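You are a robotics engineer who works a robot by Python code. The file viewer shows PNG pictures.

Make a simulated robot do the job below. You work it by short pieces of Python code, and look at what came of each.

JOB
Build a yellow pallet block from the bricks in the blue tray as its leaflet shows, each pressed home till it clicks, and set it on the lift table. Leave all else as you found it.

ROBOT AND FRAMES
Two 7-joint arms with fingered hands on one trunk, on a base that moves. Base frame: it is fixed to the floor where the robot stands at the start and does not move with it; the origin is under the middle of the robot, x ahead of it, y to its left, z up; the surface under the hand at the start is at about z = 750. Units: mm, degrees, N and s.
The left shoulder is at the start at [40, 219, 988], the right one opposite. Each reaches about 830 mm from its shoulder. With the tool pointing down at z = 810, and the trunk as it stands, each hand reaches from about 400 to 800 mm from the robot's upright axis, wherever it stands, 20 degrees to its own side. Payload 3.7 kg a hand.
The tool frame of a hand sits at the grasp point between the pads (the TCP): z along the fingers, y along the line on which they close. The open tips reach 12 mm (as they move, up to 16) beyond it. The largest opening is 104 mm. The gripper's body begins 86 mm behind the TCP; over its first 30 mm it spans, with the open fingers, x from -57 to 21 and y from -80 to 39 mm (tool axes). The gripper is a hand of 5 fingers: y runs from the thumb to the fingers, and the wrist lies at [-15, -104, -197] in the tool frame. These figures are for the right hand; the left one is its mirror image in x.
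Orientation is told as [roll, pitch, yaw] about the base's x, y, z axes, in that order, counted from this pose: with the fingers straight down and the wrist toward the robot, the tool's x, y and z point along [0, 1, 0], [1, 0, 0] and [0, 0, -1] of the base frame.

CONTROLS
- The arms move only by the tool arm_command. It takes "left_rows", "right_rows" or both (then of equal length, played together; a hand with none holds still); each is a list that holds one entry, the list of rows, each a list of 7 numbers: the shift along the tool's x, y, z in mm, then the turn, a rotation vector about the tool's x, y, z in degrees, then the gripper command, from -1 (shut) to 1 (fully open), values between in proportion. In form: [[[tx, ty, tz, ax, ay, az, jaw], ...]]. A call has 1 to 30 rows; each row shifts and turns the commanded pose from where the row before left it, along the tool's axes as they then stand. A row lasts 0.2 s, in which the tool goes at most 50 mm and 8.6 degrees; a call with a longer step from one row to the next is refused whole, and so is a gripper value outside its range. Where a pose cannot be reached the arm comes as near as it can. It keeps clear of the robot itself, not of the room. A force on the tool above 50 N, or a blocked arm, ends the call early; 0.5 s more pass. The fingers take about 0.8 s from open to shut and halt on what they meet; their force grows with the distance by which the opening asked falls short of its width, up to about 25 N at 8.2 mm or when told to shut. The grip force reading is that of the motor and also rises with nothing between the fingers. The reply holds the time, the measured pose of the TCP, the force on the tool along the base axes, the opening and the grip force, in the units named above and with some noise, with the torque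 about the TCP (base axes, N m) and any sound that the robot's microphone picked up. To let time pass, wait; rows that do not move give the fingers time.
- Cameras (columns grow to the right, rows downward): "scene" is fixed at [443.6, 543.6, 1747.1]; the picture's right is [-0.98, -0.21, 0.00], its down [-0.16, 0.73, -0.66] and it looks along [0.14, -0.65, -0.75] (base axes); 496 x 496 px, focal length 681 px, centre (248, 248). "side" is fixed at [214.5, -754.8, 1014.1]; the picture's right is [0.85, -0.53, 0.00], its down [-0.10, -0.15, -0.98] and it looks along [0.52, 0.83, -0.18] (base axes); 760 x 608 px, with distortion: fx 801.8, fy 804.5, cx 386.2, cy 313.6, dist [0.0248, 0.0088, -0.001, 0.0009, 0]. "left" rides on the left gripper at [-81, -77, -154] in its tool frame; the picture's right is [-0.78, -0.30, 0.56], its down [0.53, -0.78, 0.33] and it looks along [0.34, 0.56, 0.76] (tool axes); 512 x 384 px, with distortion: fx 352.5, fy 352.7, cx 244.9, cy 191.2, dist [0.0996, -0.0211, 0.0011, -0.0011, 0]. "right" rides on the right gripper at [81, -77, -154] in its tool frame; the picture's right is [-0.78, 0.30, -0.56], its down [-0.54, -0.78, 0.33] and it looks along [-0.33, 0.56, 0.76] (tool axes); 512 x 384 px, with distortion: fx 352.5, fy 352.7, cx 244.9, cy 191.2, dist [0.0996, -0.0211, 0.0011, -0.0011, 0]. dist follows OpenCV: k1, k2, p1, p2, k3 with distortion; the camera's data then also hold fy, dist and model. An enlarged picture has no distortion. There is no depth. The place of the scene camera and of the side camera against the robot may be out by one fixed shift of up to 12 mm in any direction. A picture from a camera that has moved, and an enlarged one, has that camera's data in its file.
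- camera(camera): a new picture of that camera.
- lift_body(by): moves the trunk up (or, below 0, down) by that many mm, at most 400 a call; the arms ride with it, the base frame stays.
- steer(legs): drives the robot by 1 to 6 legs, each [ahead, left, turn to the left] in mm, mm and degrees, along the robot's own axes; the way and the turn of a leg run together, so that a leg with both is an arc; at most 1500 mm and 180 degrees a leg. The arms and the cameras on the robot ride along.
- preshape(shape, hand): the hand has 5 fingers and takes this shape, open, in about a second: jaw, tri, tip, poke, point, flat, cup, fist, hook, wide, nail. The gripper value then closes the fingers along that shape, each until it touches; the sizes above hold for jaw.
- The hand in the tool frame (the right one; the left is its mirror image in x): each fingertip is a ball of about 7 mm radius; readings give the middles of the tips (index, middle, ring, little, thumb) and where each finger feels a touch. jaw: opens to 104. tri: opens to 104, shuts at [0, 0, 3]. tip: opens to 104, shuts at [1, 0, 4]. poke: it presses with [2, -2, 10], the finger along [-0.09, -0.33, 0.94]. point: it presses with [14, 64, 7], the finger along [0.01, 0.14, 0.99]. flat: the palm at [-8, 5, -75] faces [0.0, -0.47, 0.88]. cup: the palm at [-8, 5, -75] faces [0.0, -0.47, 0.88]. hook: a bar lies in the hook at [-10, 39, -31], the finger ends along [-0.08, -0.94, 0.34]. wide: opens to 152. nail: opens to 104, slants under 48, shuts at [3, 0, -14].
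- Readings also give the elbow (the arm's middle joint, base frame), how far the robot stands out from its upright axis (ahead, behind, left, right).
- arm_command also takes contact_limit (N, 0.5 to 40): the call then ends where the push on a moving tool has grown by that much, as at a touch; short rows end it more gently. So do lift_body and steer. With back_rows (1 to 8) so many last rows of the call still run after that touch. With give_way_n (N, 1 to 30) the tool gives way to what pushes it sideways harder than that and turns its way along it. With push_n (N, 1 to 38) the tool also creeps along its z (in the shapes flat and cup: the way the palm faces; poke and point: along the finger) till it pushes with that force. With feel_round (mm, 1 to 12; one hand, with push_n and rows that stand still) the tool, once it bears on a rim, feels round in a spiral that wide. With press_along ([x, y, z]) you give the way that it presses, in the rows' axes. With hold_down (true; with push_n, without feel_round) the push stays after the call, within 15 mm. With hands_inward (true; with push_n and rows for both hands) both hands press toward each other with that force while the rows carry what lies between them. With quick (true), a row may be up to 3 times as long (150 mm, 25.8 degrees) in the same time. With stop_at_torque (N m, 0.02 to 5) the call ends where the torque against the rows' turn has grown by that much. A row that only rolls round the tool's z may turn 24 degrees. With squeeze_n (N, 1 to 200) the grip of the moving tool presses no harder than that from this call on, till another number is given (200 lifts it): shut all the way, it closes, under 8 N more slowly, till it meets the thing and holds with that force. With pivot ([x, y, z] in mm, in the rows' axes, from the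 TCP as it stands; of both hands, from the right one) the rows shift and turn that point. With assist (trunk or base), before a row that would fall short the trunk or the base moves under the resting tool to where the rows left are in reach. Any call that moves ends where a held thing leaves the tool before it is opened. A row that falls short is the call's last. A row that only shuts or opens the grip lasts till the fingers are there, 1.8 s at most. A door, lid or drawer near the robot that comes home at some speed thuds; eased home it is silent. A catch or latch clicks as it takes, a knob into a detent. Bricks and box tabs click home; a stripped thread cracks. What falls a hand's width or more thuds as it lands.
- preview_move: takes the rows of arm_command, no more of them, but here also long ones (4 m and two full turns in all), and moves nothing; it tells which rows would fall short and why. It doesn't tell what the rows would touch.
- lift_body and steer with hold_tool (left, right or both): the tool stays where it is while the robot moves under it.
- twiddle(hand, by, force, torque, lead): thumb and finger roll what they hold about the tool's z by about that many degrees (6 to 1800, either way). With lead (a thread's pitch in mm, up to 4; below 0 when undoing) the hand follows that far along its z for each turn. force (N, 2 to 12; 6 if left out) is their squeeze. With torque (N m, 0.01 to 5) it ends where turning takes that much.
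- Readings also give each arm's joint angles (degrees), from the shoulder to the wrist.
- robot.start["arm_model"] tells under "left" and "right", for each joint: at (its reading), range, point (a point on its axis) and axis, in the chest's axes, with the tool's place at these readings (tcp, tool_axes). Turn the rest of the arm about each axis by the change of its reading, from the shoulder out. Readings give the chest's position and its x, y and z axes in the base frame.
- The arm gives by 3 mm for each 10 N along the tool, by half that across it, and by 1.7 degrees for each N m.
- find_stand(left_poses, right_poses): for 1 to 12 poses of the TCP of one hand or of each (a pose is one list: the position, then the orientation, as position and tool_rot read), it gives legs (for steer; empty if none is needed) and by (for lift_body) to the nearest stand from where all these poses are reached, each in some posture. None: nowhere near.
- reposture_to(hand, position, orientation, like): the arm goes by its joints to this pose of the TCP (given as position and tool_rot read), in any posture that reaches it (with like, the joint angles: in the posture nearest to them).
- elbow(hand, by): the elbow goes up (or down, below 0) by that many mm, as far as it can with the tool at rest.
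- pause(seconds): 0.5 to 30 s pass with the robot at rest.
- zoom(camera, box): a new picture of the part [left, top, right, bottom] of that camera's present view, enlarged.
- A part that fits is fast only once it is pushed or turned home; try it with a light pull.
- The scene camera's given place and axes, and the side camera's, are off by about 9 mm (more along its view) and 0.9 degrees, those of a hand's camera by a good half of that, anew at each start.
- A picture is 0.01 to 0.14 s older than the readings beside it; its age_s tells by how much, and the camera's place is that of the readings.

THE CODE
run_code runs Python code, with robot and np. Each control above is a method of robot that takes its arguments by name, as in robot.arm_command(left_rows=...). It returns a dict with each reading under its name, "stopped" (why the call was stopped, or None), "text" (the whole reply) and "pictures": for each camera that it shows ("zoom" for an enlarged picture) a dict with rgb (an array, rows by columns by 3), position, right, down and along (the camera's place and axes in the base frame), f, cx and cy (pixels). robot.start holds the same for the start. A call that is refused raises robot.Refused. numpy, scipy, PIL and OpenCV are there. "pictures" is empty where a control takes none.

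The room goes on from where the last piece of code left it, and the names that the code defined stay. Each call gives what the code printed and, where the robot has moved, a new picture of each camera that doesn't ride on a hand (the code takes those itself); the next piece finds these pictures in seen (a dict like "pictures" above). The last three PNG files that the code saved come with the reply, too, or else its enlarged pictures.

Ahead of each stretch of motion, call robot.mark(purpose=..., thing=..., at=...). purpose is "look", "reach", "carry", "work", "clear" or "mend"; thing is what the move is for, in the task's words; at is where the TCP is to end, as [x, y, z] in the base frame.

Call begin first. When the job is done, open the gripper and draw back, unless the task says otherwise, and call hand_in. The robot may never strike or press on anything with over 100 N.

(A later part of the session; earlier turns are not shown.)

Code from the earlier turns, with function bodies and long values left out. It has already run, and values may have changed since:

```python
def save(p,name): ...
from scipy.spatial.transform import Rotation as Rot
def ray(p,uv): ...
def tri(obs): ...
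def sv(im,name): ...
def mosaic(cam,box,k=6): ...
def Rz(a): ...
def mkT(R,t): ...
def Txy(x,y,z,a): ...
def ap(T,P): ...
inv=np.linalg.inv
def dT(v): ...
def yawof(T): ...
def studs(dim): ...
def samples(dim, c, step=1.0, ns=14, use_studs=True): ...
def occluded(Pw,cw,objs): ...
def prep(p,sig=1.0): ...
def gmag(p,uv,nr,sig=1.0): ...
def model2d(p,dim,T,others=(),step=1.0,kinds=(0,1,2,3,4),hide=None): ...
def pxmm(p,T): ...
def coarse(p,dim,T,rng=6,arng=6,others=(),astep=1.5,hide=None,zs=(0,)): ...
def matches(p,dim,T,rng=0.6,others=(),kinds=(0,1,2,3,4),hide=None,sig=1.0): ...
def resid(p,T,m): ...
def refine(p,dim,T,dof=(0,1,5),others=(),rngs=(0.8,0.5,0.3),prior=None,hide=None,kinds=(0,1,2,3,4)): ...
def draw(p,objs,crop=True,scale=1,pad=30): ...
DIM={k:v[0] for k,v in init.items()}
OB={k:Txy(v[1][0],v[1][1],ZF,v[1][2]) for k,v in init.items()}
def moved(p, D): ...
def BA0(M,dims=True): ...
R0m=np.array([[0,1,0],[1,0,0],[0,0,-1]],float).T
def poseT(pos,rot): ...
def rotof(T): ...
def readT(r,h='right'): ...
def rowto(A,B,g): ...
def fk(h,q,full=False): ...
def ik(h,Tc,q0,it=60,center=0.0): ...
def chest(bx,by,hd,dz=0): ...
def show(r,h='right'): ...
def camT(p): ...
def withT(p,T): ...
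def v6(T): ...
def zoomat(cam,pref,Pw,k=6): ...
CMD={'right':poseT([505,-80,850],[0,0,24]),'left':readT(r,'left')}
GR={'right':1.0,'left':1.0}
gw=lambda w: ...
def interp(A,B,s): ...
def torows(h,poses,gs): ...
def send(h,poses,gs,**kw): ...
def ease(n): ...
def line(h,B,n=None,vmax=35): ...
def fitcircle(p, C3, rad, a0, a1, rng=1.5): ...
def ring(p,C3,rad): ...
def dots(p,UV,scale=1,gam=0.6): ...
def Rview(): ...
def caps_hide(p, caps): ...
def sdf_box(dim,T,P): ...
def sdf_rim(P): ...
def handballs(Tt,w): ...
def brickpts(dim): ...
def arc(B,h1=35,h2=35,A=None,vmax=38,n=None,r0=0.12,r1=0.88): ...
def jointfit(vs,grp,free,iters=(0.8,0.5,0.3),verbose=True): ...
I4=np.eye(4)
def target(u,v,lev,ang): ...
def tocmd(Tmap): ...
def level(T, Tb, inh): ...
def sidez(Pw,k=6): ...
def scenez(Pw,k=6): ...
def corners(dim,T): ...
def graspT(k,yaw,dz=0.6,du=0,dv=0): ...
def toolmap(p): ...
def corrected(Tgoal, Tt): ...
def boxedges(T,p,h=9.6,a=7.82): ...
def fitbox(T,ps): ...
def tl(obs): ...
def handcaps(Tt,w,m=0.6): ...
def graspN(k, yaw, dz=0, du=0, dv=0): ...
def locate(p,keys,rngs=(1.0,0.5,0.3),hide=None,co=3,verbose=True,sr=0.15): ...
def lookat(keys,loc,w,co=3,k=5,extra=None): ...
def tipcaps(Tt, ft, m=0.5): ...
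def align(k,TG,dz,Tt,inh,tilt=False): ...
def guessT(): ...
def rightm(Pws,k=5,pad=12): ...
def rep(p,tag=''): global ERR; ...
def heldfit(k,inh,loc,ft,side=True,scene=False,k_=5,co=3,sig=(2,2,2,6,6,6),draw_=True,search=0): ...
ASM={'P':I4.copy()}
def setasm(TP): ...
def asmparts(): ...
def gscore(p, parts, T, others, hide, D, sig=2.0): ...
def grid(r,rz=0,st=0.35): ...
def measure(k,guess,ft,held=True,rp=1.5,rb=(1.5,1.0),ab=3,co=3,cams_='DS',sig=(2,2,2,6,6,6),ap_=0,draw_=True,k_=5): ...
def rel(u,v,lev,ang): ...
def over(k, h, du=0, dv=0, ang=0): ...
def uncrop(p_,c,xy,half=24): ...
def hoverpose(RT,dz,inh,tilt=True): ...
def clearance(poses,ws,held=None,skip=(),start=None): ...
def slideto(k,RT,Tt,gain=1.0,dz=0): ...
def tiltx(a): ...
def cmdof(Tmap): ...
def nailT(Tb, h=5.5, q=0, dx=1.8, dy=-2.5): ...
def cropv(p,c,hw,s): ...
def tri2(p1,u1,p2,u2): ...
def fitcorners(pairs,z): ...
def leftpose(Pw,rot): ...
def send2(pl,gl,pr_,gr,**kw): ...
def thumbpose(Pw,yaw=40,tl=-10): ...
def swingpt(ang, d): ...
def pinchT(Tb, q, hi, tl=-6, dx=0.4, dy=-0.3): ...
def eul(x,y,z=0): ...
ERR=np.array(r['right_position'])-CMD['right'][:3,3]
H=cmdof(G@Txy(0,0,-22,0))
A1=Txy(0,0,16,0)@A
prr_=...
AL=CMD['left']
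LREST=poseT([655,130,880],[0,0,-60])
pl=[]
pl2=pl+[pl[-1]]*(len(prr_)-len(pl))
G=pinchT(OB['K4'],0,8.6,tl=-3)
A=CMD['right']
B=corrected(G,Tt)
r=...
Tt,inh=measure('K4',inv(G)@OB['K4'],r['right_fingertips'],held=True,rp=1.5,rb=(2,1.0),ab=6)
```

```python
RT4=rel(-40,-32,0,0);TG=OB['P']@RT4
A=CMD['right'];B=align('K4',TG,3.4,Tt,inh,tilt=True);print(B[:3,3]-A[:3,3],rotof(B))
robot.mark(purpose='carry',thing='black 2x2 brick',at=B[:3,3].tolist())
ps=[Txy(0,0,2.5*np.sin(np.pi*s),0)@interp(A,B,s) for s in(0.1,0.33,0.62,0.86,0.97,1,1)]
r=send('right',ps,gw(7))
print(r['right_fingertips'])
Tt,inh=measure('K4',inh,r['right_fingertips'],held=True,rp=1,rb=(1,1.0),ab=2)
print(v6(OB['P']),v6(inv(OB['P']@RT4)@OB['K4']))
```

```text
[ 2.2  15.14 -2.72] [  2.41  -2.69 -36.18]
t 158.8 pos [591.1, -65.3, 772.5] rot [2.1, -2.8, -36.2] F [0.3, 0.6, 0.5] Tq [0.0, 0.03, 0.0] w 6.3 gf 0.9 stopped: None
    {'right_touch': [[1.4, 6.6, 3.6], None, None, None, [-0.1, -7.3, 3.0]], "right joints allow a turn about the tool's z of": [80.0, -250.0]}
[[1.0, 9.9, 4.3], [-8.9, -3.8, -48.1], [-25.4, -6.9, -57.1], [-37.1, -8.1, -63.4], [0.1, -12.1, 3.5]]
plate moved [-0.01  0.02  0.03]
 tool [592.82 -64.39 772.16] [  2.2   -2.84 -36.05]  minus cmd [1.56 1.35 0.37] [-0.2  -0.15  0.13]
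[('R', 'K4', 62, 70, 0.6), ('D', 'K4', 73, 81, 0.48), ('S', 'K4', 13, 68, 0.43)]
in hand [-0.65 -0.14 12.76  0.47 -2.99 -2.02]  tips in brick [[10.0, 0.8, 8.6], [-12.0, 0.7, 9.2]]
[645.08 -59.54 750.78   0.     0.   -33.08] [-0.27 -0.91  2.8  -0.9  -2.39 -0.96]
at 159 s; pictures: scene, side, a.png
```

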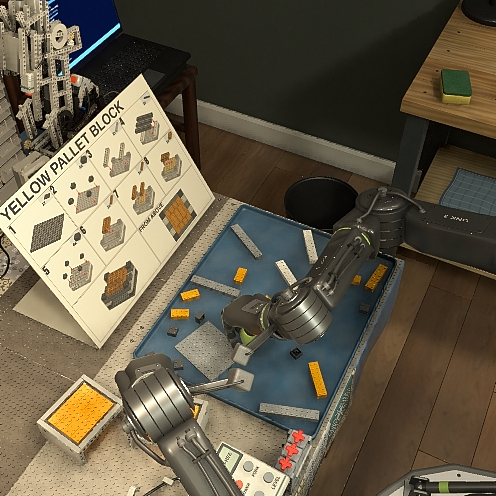

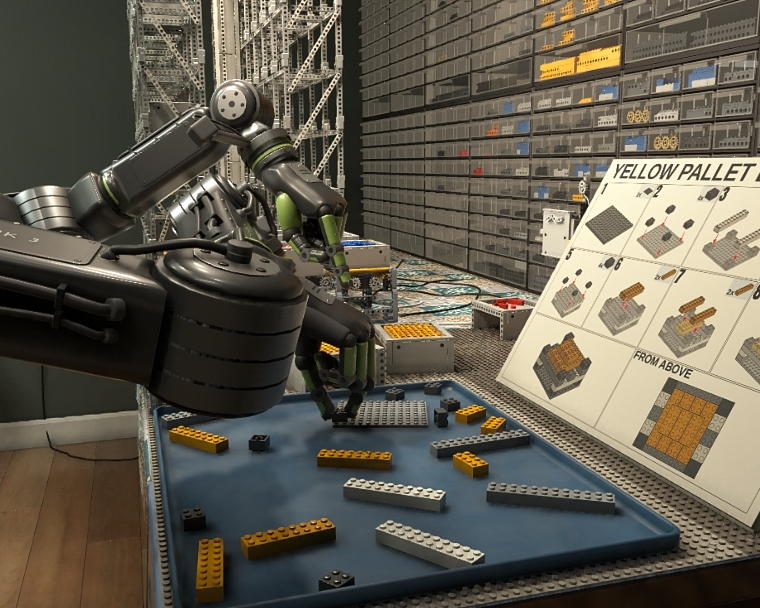

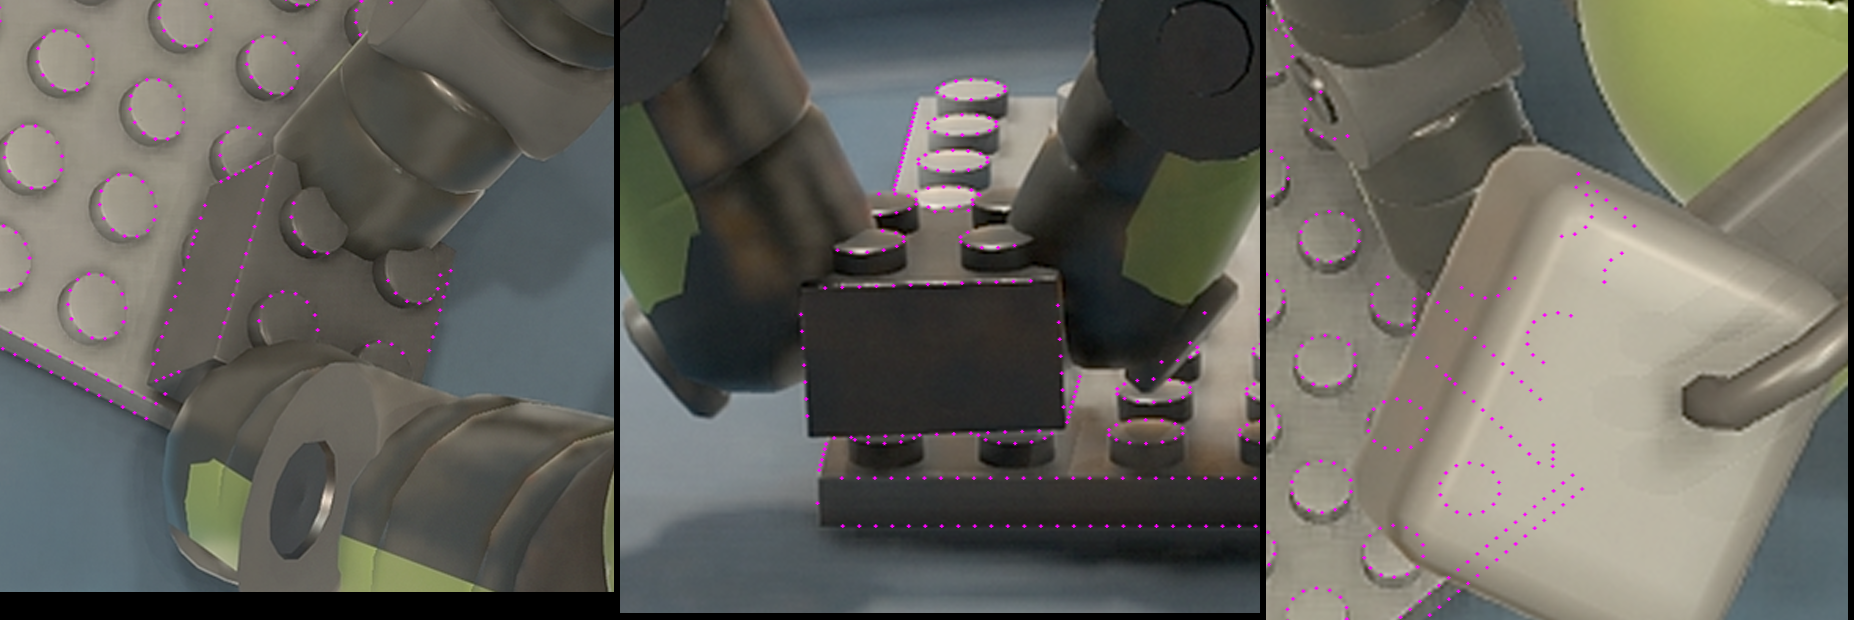

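```python
TG=OB['P']@RT4
A=CMD['right'];B=align('K4',TG,2.5,Tt,inh,tilt=True);print(B[:3,3]-A[:3,3],rotof(B))
robot.mark(purpose='carry',thing='black 2x2 brick',at=B[:3,3].tolist())
r=send('right',[interp(A,B,.6),B,B],gw(7))
print(r['right_fingertips'])
Tt,inh=measure('K4',inh,r['right_fingertips'],held=True,rp=0,rb=(1,1.0),ab=2,cams_='D')
print(v6(OB['P']),v6(inv(OB['P']@RT4)@OB['K4']))
```

```text
[ 1.05  0.15 -0.29] [  3.19  -0.26 -35.24]
t 159.5 pos [592.7, -64.3, 771.9] rot [3.0, -0.3, -35.0] F [-0.5, 0.3, -0.6] Tq [-0.01, 0.0, 0.01] w 5.0 gf 0.9 stopped: None
    {'right_touch': [[0.9, 7.5, 4.4], None, None, None, [0.5, -8.7, 2.8]], "right joints allow a turn about the tool's z of": [90.0, -240.0]}
[[1.0, 9.9, 4.3], [-9.4, -3.9, -48.1], [-25.4, -6.9, -57.1], [-37.2, -8.3, -62.9], [0.1, -12.1, 3.5]]
plate moved [-0.01 -0.01 -0.02]
 tool [593.68 -63.8  771.98] [  3.13  -0.46 -35.16]  minus cmd [1.36 1.79 0.48] [-0.07 -0.19  0.08]
[('R', 'K4', 60, 69, 0.69), ('D', 'K4', 74, 83, 0.4)]
in hand [-0.76 -0.26 13.    2.74 -2.96 -2.77]  tips in brick [[9.8, 0.8, 9.2], [-12.2, 1.0, 9.0]]
[645.07 -59.54 750.78   0.     0.   -33.1 ] [-0.5   0.2   2.36  0.2   2.21  0.78]
at 160 s; pictures: scene, side, a.png
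```

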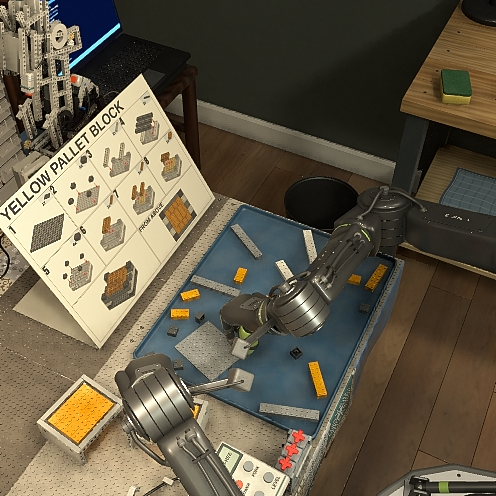

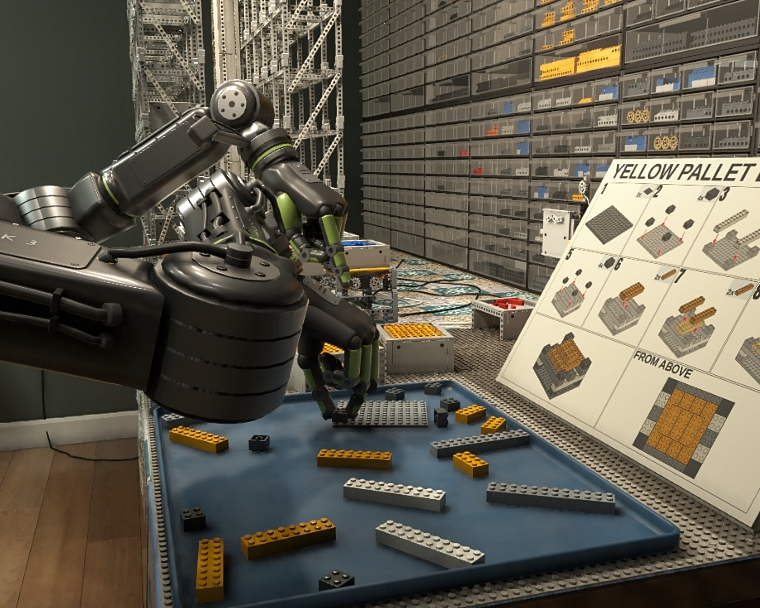

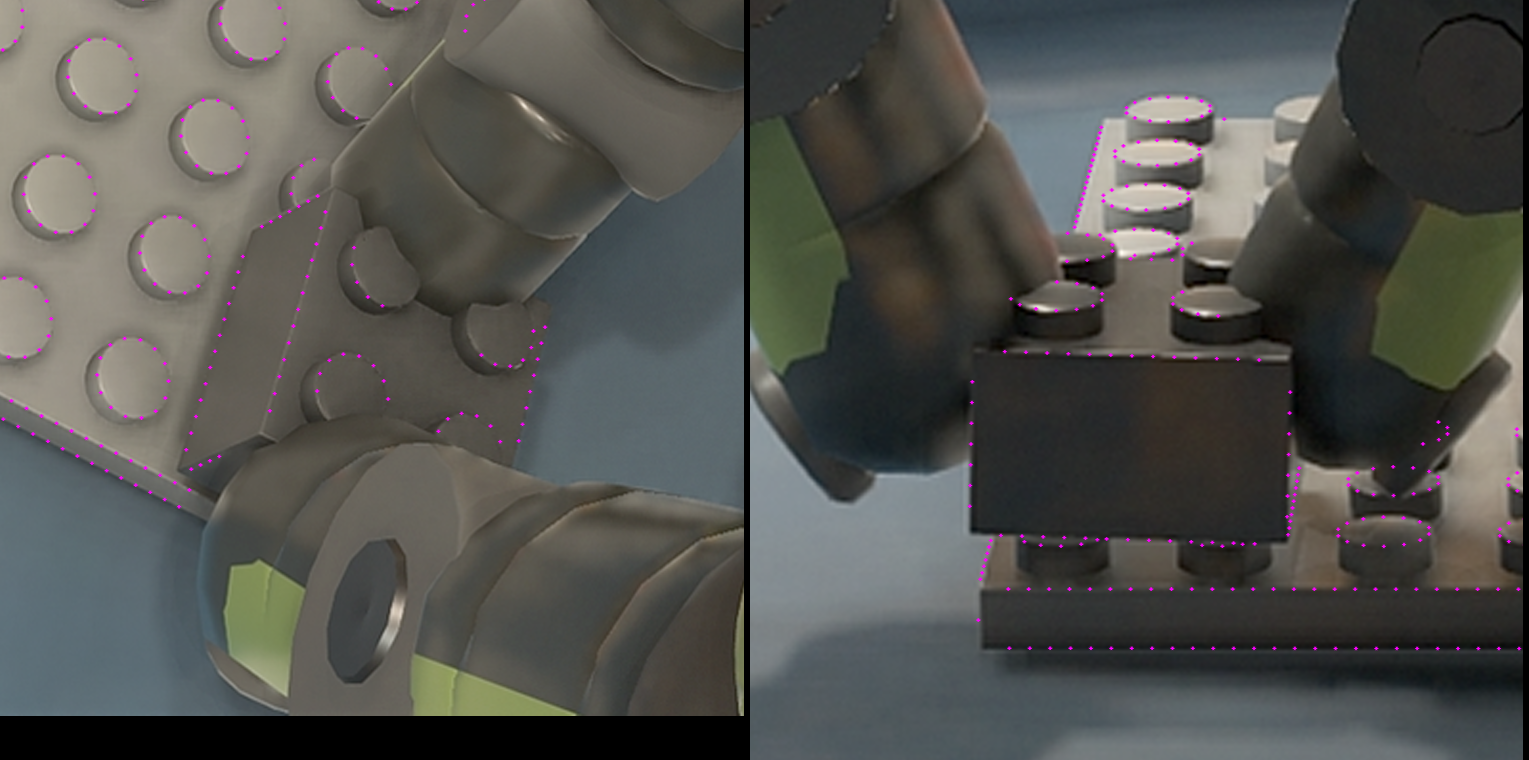

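```python
TG=OB['P']@RT4
inh2=inh@eul(0,-0.8)
ps=[align('K4',TG,z,Tt,inh2,tilt=True) for z in(2.2,1.5,0.9,0.9,0.9)]
robot.mark(purpose='work',thing='black 2x2 brick',at=ps[-1][:3,3].tolist())
r=send('right',ps,gw(7))
print(r['right_fingertips'])
Tt,inh=measure('K4',inh,r['right_fingertips'],held=True,rp=1.5,rb=(1.5,0.75),ab=3,cams_='D')
print(v6(OB['P']),v6(inv(OB['P']@RT4)@OB['K4']))
```

```text
t 160.6 pos [592.6, -63.8, 772.0] rot [3.1, -1.9, -35.7] F [1.0, -0.3, 0.9] Tq [-0.04, 0.0, 0.03] w 5.0 gf 0.6 stopped: None
    {'left_mean force': [0.25, 0.1, 0.12], 'right_mean force': [0.31, 0.04, -0.01], 'right_touch': [[0.6, 7.1, 5.1], None, None, None, [-0.5, -8.5, 3.3]], "right joints allow a turn about the tool's z of": [90.0, -240.0]}
[[1.0, 9.9, 4.3], [-9.4, -3.9, -48.1], [-25.4, -6.9, -57.1], [-37.2, -8.3, -62.9], [0.1, -12.1, 3.5]]
plate moved [ 0.01 -0.15 -0.04]
 tool [593.63 -63.45 772.01] [  3.1   -1.76 -35.66]  minus cmd [1.25 2.35 1.97] [ 0.05 -0.08  0.35]
[('R', 'K4', 58, 70, 0.6), ('D', 'K4', 70, 81, 0.4)]
in hand [-0.64 -0.21 12.96  1.89 -2.9  -2.07]  tips in brick [[9.9, 0.8, 9.1], [-12.2, 0.7, 9.1]]
[644.99 -59.67 750.78   0.     0.   -33.14] [-0.36  0.67  2.43  0.17  0.07 -0.4 ]
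at 161 s; pictures: scene, side, a.png
```

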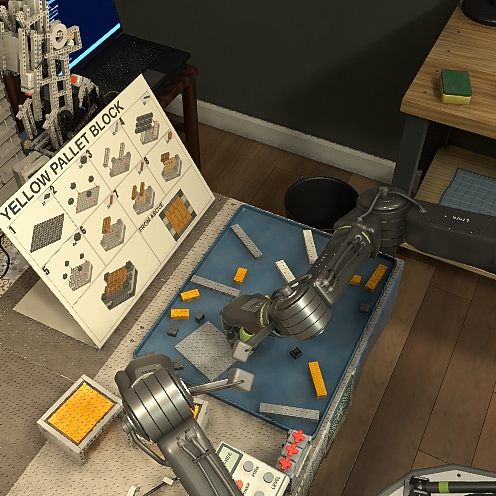

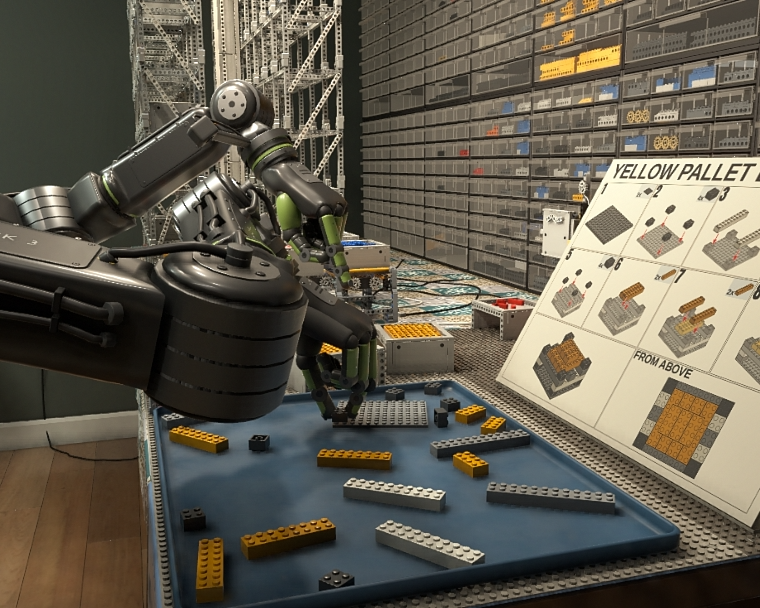

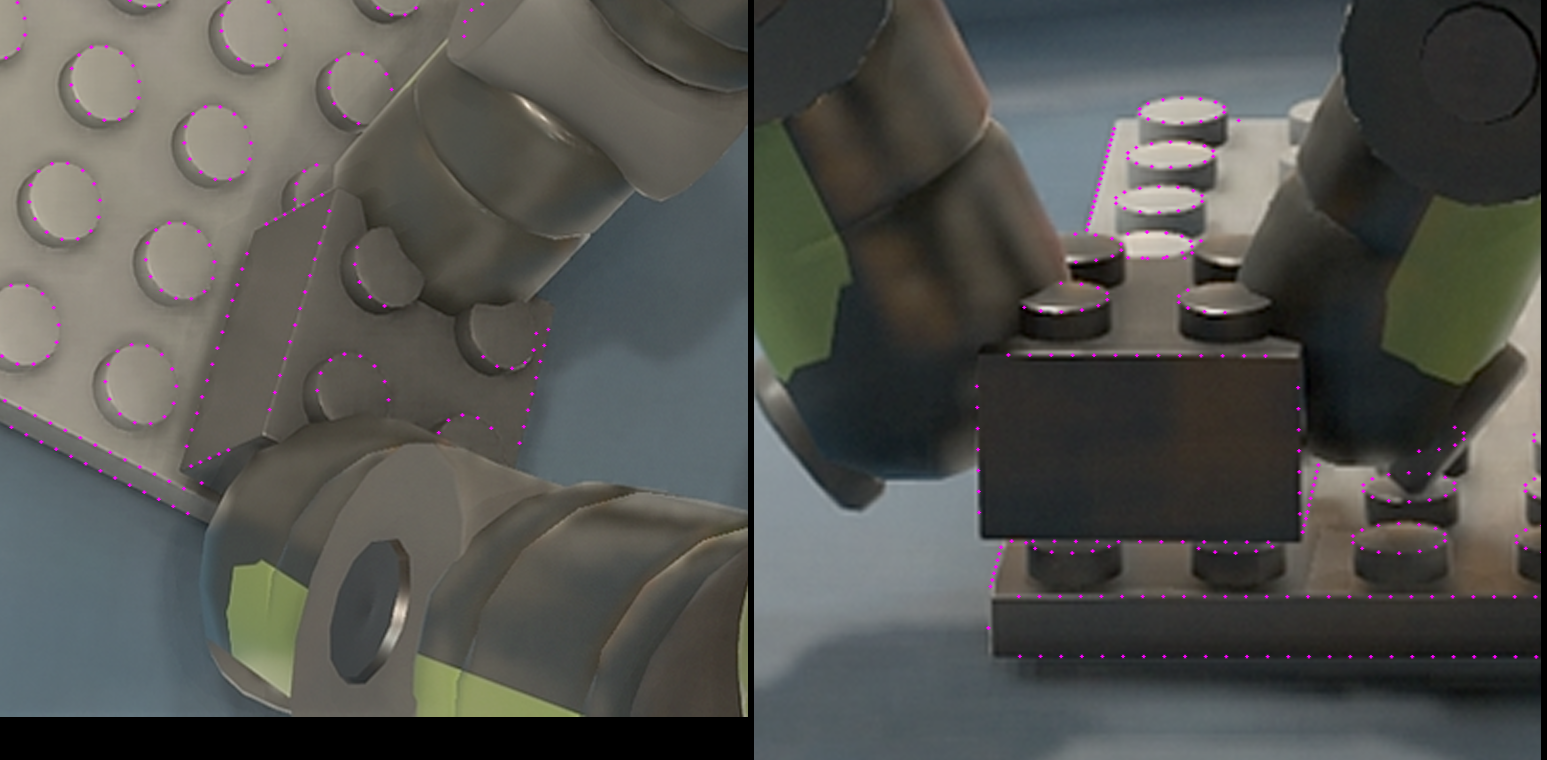

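```python
TG=OB['P']@RT4
A=CMD['right'];B=align('K4',TG,2.43,Tt,inh,tilt=False);print(B[:3,3]-A[:3,3],rotof(B))
robot.mark(purpose='carry',thing='black 2x2 brick',at=B[:3,3].tolist())
r=send('right',[B,B],gw(7))
print(r['right_fingertips'])
Tt,inh=measure('K4',inh,r['right_fingertips'],held=True,rp=0.8,rb=(1,0.5),ab=2,cams_='D')
print(v6(OB['P']),v6(inv(OB['P']@RT4)@OB['K4']))
```

```text
[-0.07 -0.76 -0.  ] [  3.05  -1.68 -35.61]
t 161.1 pos [591.6, -63.5, 771.6] rot [3.1, -1.9, -35.7] F [0.0, -1.2, 0.2] Tq [0.01, -0.03, -0.01] w 5.0 gf 0.6 stopped: None
    {'right_touch': [[0.6, 7.4, 3.9], None, None, None, [-0.1, -8.2, 2.9]], "right joints allow a turn about the tool's z of": [100.0, -240.0]}
[[1.0, 9.9, 4.3], [-9.4, -3.9, -48.1], [-25.4, -6.9, -57.1], [-37.2, -8.3, -62.9], [0.1, -12.1, 3.5]]
plate moved [-0.    0.09  0.05]
 tool [592.8  -63.75 771.91] [  3.11  -1.75 -35.6 ]  minus cmd [0.49 2.82 1.87] [ 0.05 -0.07  0.02]
[('R', 'K4', 41, 67, 0.62), ('D', 'K4', 71, 80, 0.39)]
in hand [-0.1  -0.89 12.91  3.41 -0.81 -5.03]  tips in brick [[10.3, 0.0, 9.2], [-11.7, 1.1, 8.7]]
[645.04 -59.59 750.78   0.     0.   -33.09] [-1.58  0.48  2.39  2.25  1.47  2.65]
at 161 s; pictures: scene, side, a.png
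```

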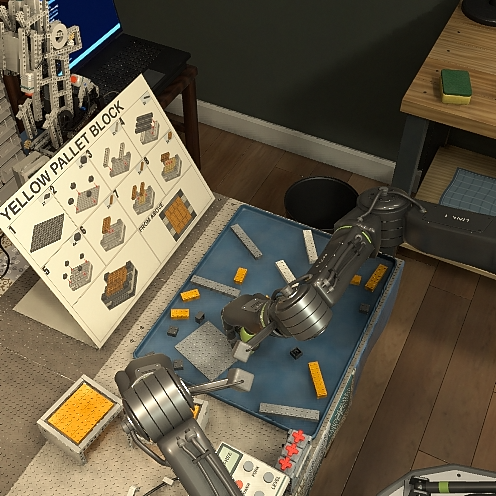

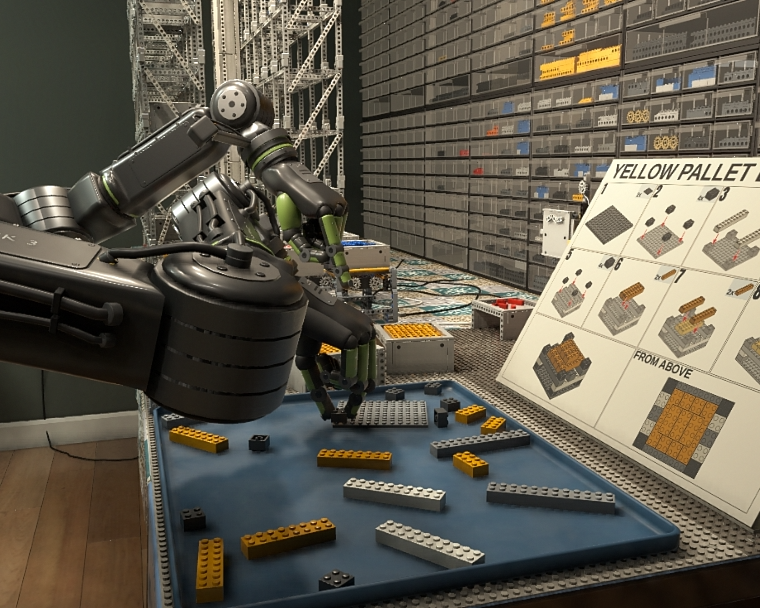

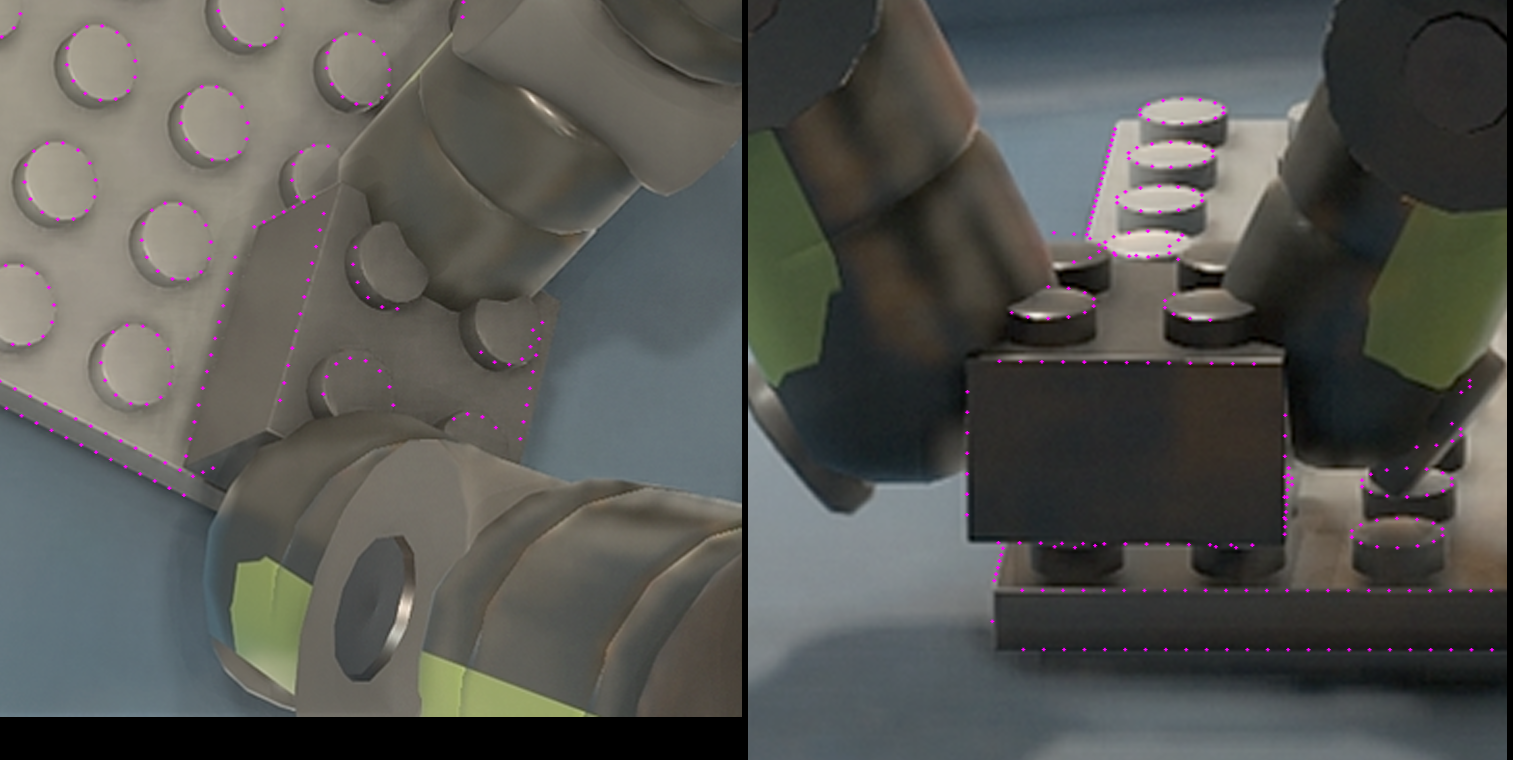

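```python
A=CMD['right'];d=OB['P'][:3,:3]@np.array([1.3,-0.1,0]);B=Txy(*d,0)@A
robot.mark(purpose='carry',thing='black 2x2 brick',at=B[:3,3].tolist())
r=send('right',[B,B,B],gw(7))
pz=sidez(OB['K4'][:3,3]);sv(cropv(pz,OB['K4'][:3,3]+[0,0,3],90,5),'d0.png')
robot.mark(purpose='clear',thing='black 2x2 brick',at=B[:3,3].tolist())
r=send('right',[B],gw(24))
print(r['right_fingertips'])
Tt,inh=measure('K4',RT4@Txy(0,0,1.6,0),r['right_fingertips'],held=False,rp=0.8,rb=(2,0.5),ab=4,cams_='D',sig=(2,2,2,6,6,6))
print(v6(OB['P']),v6(inv(OB['P']@RT4)@OB['K4']))
```

```text
t 161.8 pos [592.2, -65.1, 772.1] rot [3.2, -1.7, -35.6] F [0.0, -0.2, 1.3] Tq [0.0, -0.05, 0.02] w 5.0 gf 0.9 stopped: None
    {'left_mean force': [-0.41, 0.23, 0.19], 'right_mean force': [-0.26, -0.45, 0.48], "right joints allow a turn about the tool's z of": [90.0, -240.0]}
origin [289 196] scale 5 centre [451.78 451.49]
t 162.8 pos [592.2, -65.1, 772.0] rot [3.1, -1.8, -35.5] F [-0.3, 0.3, 1.1] Tq [0.0, 0.04, 0.02] w 24.5 gf 0.1 stopped: None
    {'left_mean force': [0.24, -0.11, -0.08], 'right_mean force': [-0.21, -0.34, 0.58], "right joints allow a turn about the tool's z of": [90.0, -240.0]}
[[-0.8, 18.8, 3.8], [-8.7, -4.0, -46.7], [-24.6, -7.3, -56.3], [-35.8, -8.2, -61.7], [0.0, -19.5, 3.3]]
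plate moved [ 0.77 -0.16  0.51]
 tool [594.29 -65.46 771.08] [  3.1   -1.74 -35.61]  minus cmd [0.94 1.9  1.05] [ 0.05 -0.06 -0.  ]
[('R', 'K4', 141, 147, 0.44), ('D', 'K4', 134, 146, 0.34)]
in hand [-0.56 -0.32 13.22  1.73 -3.   -3.07]  tips in brick [[18.8, -1.8, 9.9], [-19.4, 1.1, 9.4]]
[645.6  -60.15 750.78   0.     0.   -32.58] [ 0.1  -0.1   1.26  0.05 -0.09  0.08]
at 163 s; pictures: scene, side, d0.png, a.png
```

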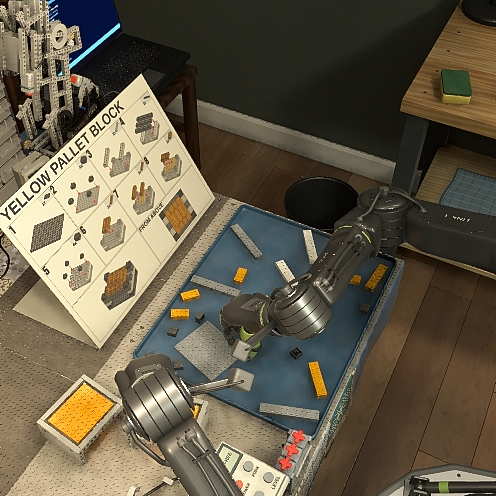

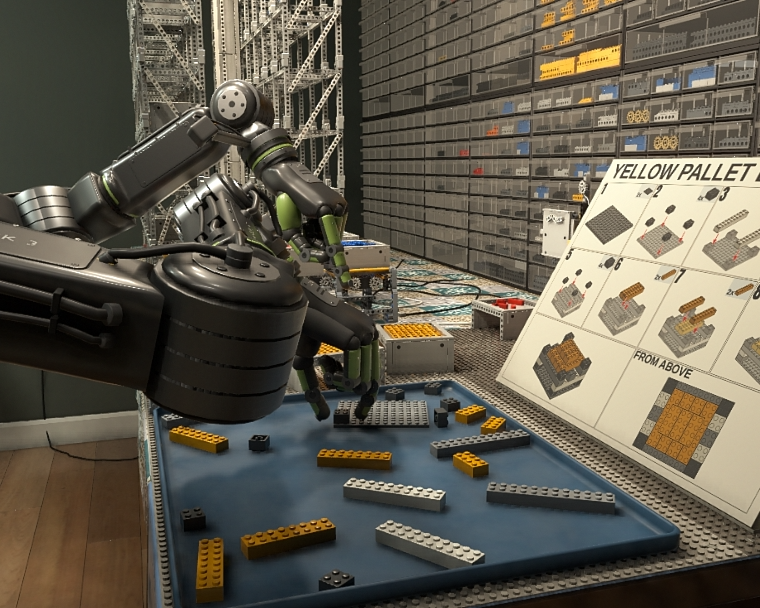

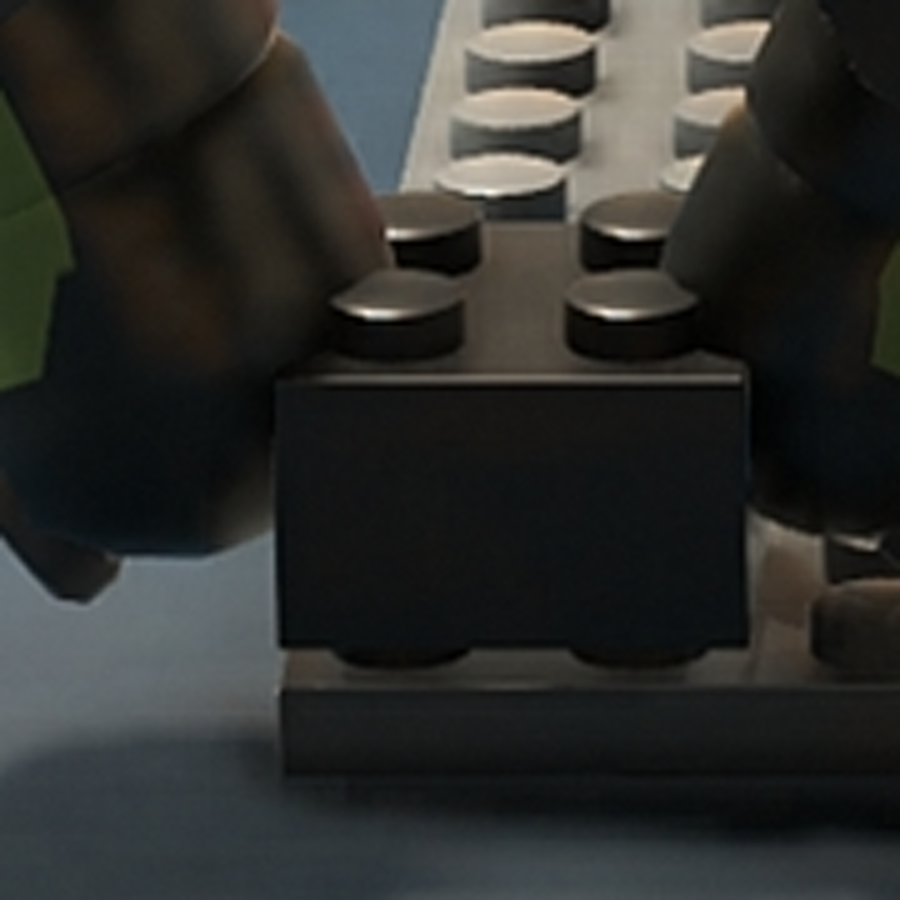

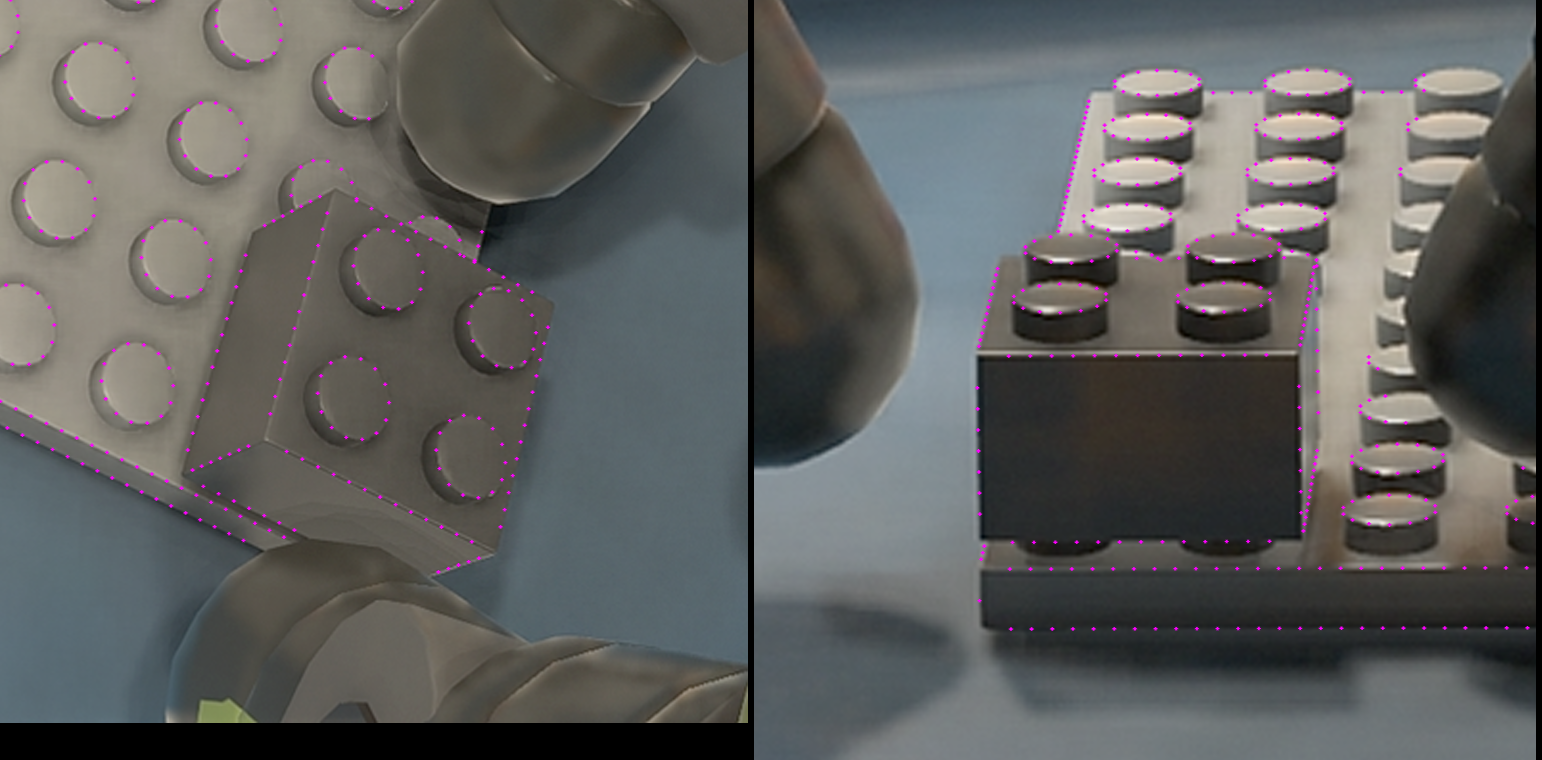

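```python
def pressT(Tb,q,h,dx=0.3,dy=-0.6): return Tb@Txy(0,0,h,q)@mkT(R0m,[0,0,0])@Txy(-dx,-dy,0,0)
TG=OB['P']@RT4
A=CMD['right'];U=corrected(pressT(TG,0,25.5),Tt);B=corrected(pressT(TG,0,23.2),Tt)
robot.mark(purpose='work',thing='black 2x2 brick',at=B[:3,3].tolist())
r=send('right',[interp(A,U,.25),interp(A,U,.7),U,U,B],[gw(24),gw(24),gw(14),gw(1),gw(1)])
print(r['right_fingertips'])
def push(h,F,n=6,g=None,**kw):
    r=robot.arm_command(**{h+'_rows':[[[0,0,0,0,0,0,GR[h] if g is None else g]]*n]},push_n=F,**kw);show(r,h);return r
r=push('right',8)
print(r['right_fingertips'])
pz=sidez(OB['K4'][:3,3]);sv(cropv(pz,OB['K4'][:3,3]+[0,0,6],100,4),'d0.png')
```

```text
t 165.1 pos [595.1, -67.2, 779.6] rot [0.0, -0.2, -32.4] F [0.2, -0.2, -0.2] Tq [0.01, 0.03, 0.03] w 0.0 gf 2.5 stopped: None
    {"right joints allow a turn about the tool's z of": [100.0, -230.0]}
[[1.5, 2.6, 3.3], [-9.0, -2.7, -47.9], [-25.2, -7.6, -57.7], [-37.1, -8.2, -64.2], [-1.8, -7.2, 2.8]]
t 166.8 pos [594.9, -65.3, 776.6] rot [0.1, -0.3, -32.4] F [0.8, 0.5, 6.0] Tq [0.03, -0.04, 0.0] w 0.0 gf 3.0 stopped: None
    {'left_mean force': [0.19, -0.19, 0.03], 'right_mean force': [0.09, 1.0, 5.14], 'right_touch': [[3.8, 5.2, 7.6], None, None, None, [-3.6, -3.4, 7.9]], "right joints allow a turn about the tool's z of": [100.0, -230.0], 'heard': 'click'}
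[[1.5, 2.6, 3.3], [-9.4, -3.9, -53.0], [-24.9, -6.1, -61.0], [-36.5, -7.5, -66.5], [-1.9, -5.5, 3.6]]
origin [279 169] scale 4 centre [402.51 400.31]
at 167 s; pictures: scene, side, d0.png
```

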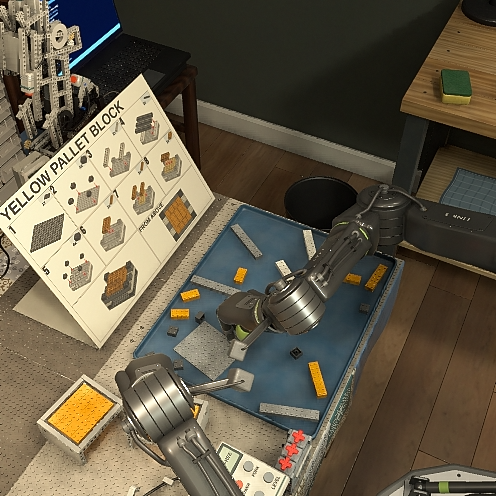

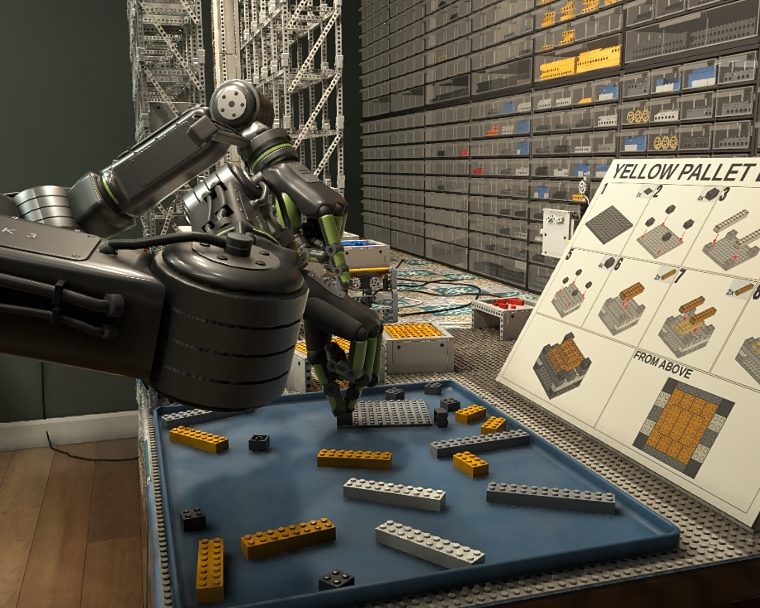

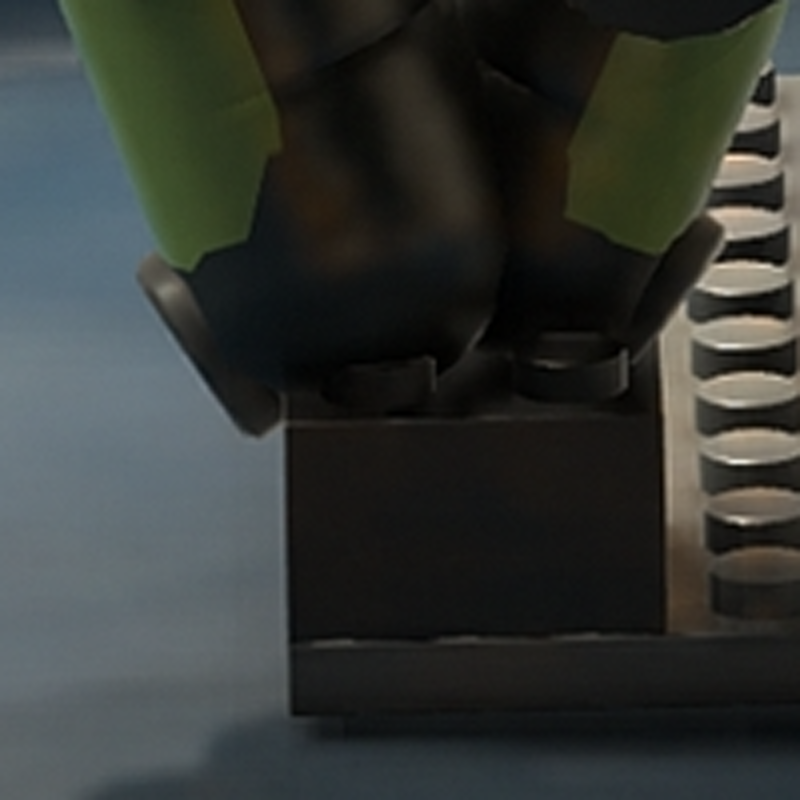

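```python
ASM['K4']=RT4;setasm(OB['P'])
def resync(r,h='right'):
    global ERR
    T=readT(r,h);F=np.array(r.get(h+'_mean force',[0,0,0]));T[2,3]-=0.3*max(F[2],0);T[:3,:3]=CMD[h][:3,:3] if np.degrees(Rot.from_matrix(T[:3,:3].T@CMD[h][:3,:3]).magnitude())<1.5 else T[:3,:3]
    CMD[h]=T
    if h=='right':ERR=np.array([1.0,0.3,0.3*max(F[2],0)])
resync(r)
Tt,_=measure(None,None,r['right_fingertips'],rp=1.5,ap_=0.7)
print(v6(OB['P']))
def fixfit(k,rng=3,arng=6,cams='SD',show_=True):
    c=OB[k][:3,3];P_=[f(c) for f,t in((scenez,'S'),(sidez,'D')) if t in cams];oth=[(DIM[j],OB[j]) for j in OB if j!=k and np.linalg.norm(OB[j][:3,3]-c)<120]
    hd=caps_hide(P_[0],handcaps(guessT(),30,3));D=grid(rng,1.0);best=None
    for da in np.linspace(-arng,arng,5):
        T2=OB[k]@Txy(0,0,0,da);sc=sum(gscore(p,[(DIM[k],I4)],T2,oth,hd,D)[0] for p in P_)
        if best is None or sc.max()>best[0]:best=(sc.max(),Txy(*D[sc.argmax()],0)@T2)
    v2=[dict(p=p,hide=hd,sig=[0]*6,tag=t,piv=I4,skip=['rest']) for t,p in zip([t for t in 'SD' if t in cams],P_)]
    ps_,G,Dv,Ms=jointfit(v2,{k:([(DIM[k],I4)],best[1]),'rest':(oth,I4)},{k:(2,2,0,0,0,6)},iters=(1.0,0.6,0.4,0.3))
    print(k,'moved',v6(inv(OB[k])@G[k])[[0,1,5]],'now',v6(G[k])[[0,1,5]]);OB[k]=G[k]
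for k in('K1','K2','K3','y1'):fixfit(k)
c=ap(OB['P'],np.array([62,-25,6.]));p6s=scenez(c);p6d=sidez(c);save(p6s,'s.png');save(p6d,'d.png')
```

```text
[('R', 'A', 921, 2051, 0.92), ('D', 'A', 908, 1518, 0.73), ('S', 'A', 1160, 1876, 0.74)]
plate moved [0.47 1.42 2.67]
 tool [596.27 -65.64 777.09] [  0.04   0.06 -32.35]  minus cmd [ 1.37 -0.34  2.04] [0.09 0.01 0.23]
[646.77 -59.2  750.78   0.     0.   -29.91]
[('S', 'K1', 46, 155, 0.84), ('D', 'K1', 135, 142, 0.27)]
K1 moved [ 0.19  0.08 -0.59] now [738.84 -21.11  34.9 ]
[('S', 'K2', 149, 155, 0.31), ('D', 'K2', 116, 138, 0.56)]
K2 moved [0.05 0.04 0.26] now [718.18 -81.69  -3.83]
[('S', 'K3', 151, 155, 0.36), ('D', 'K3', 107, 123, 0.52)]
K3 moved [0.   0.04 0.31] now [689.05 -17.58  19.91]
[('S', 'y1', 242, 259, 0.61), ('D', 'y1', 209, 231, 0.44)]
y1 moved [0.09 0.07 0.03] now [ 716.2  -119.94   14.57]
at 167 s; pictures: a.png, s.png, d.png
```

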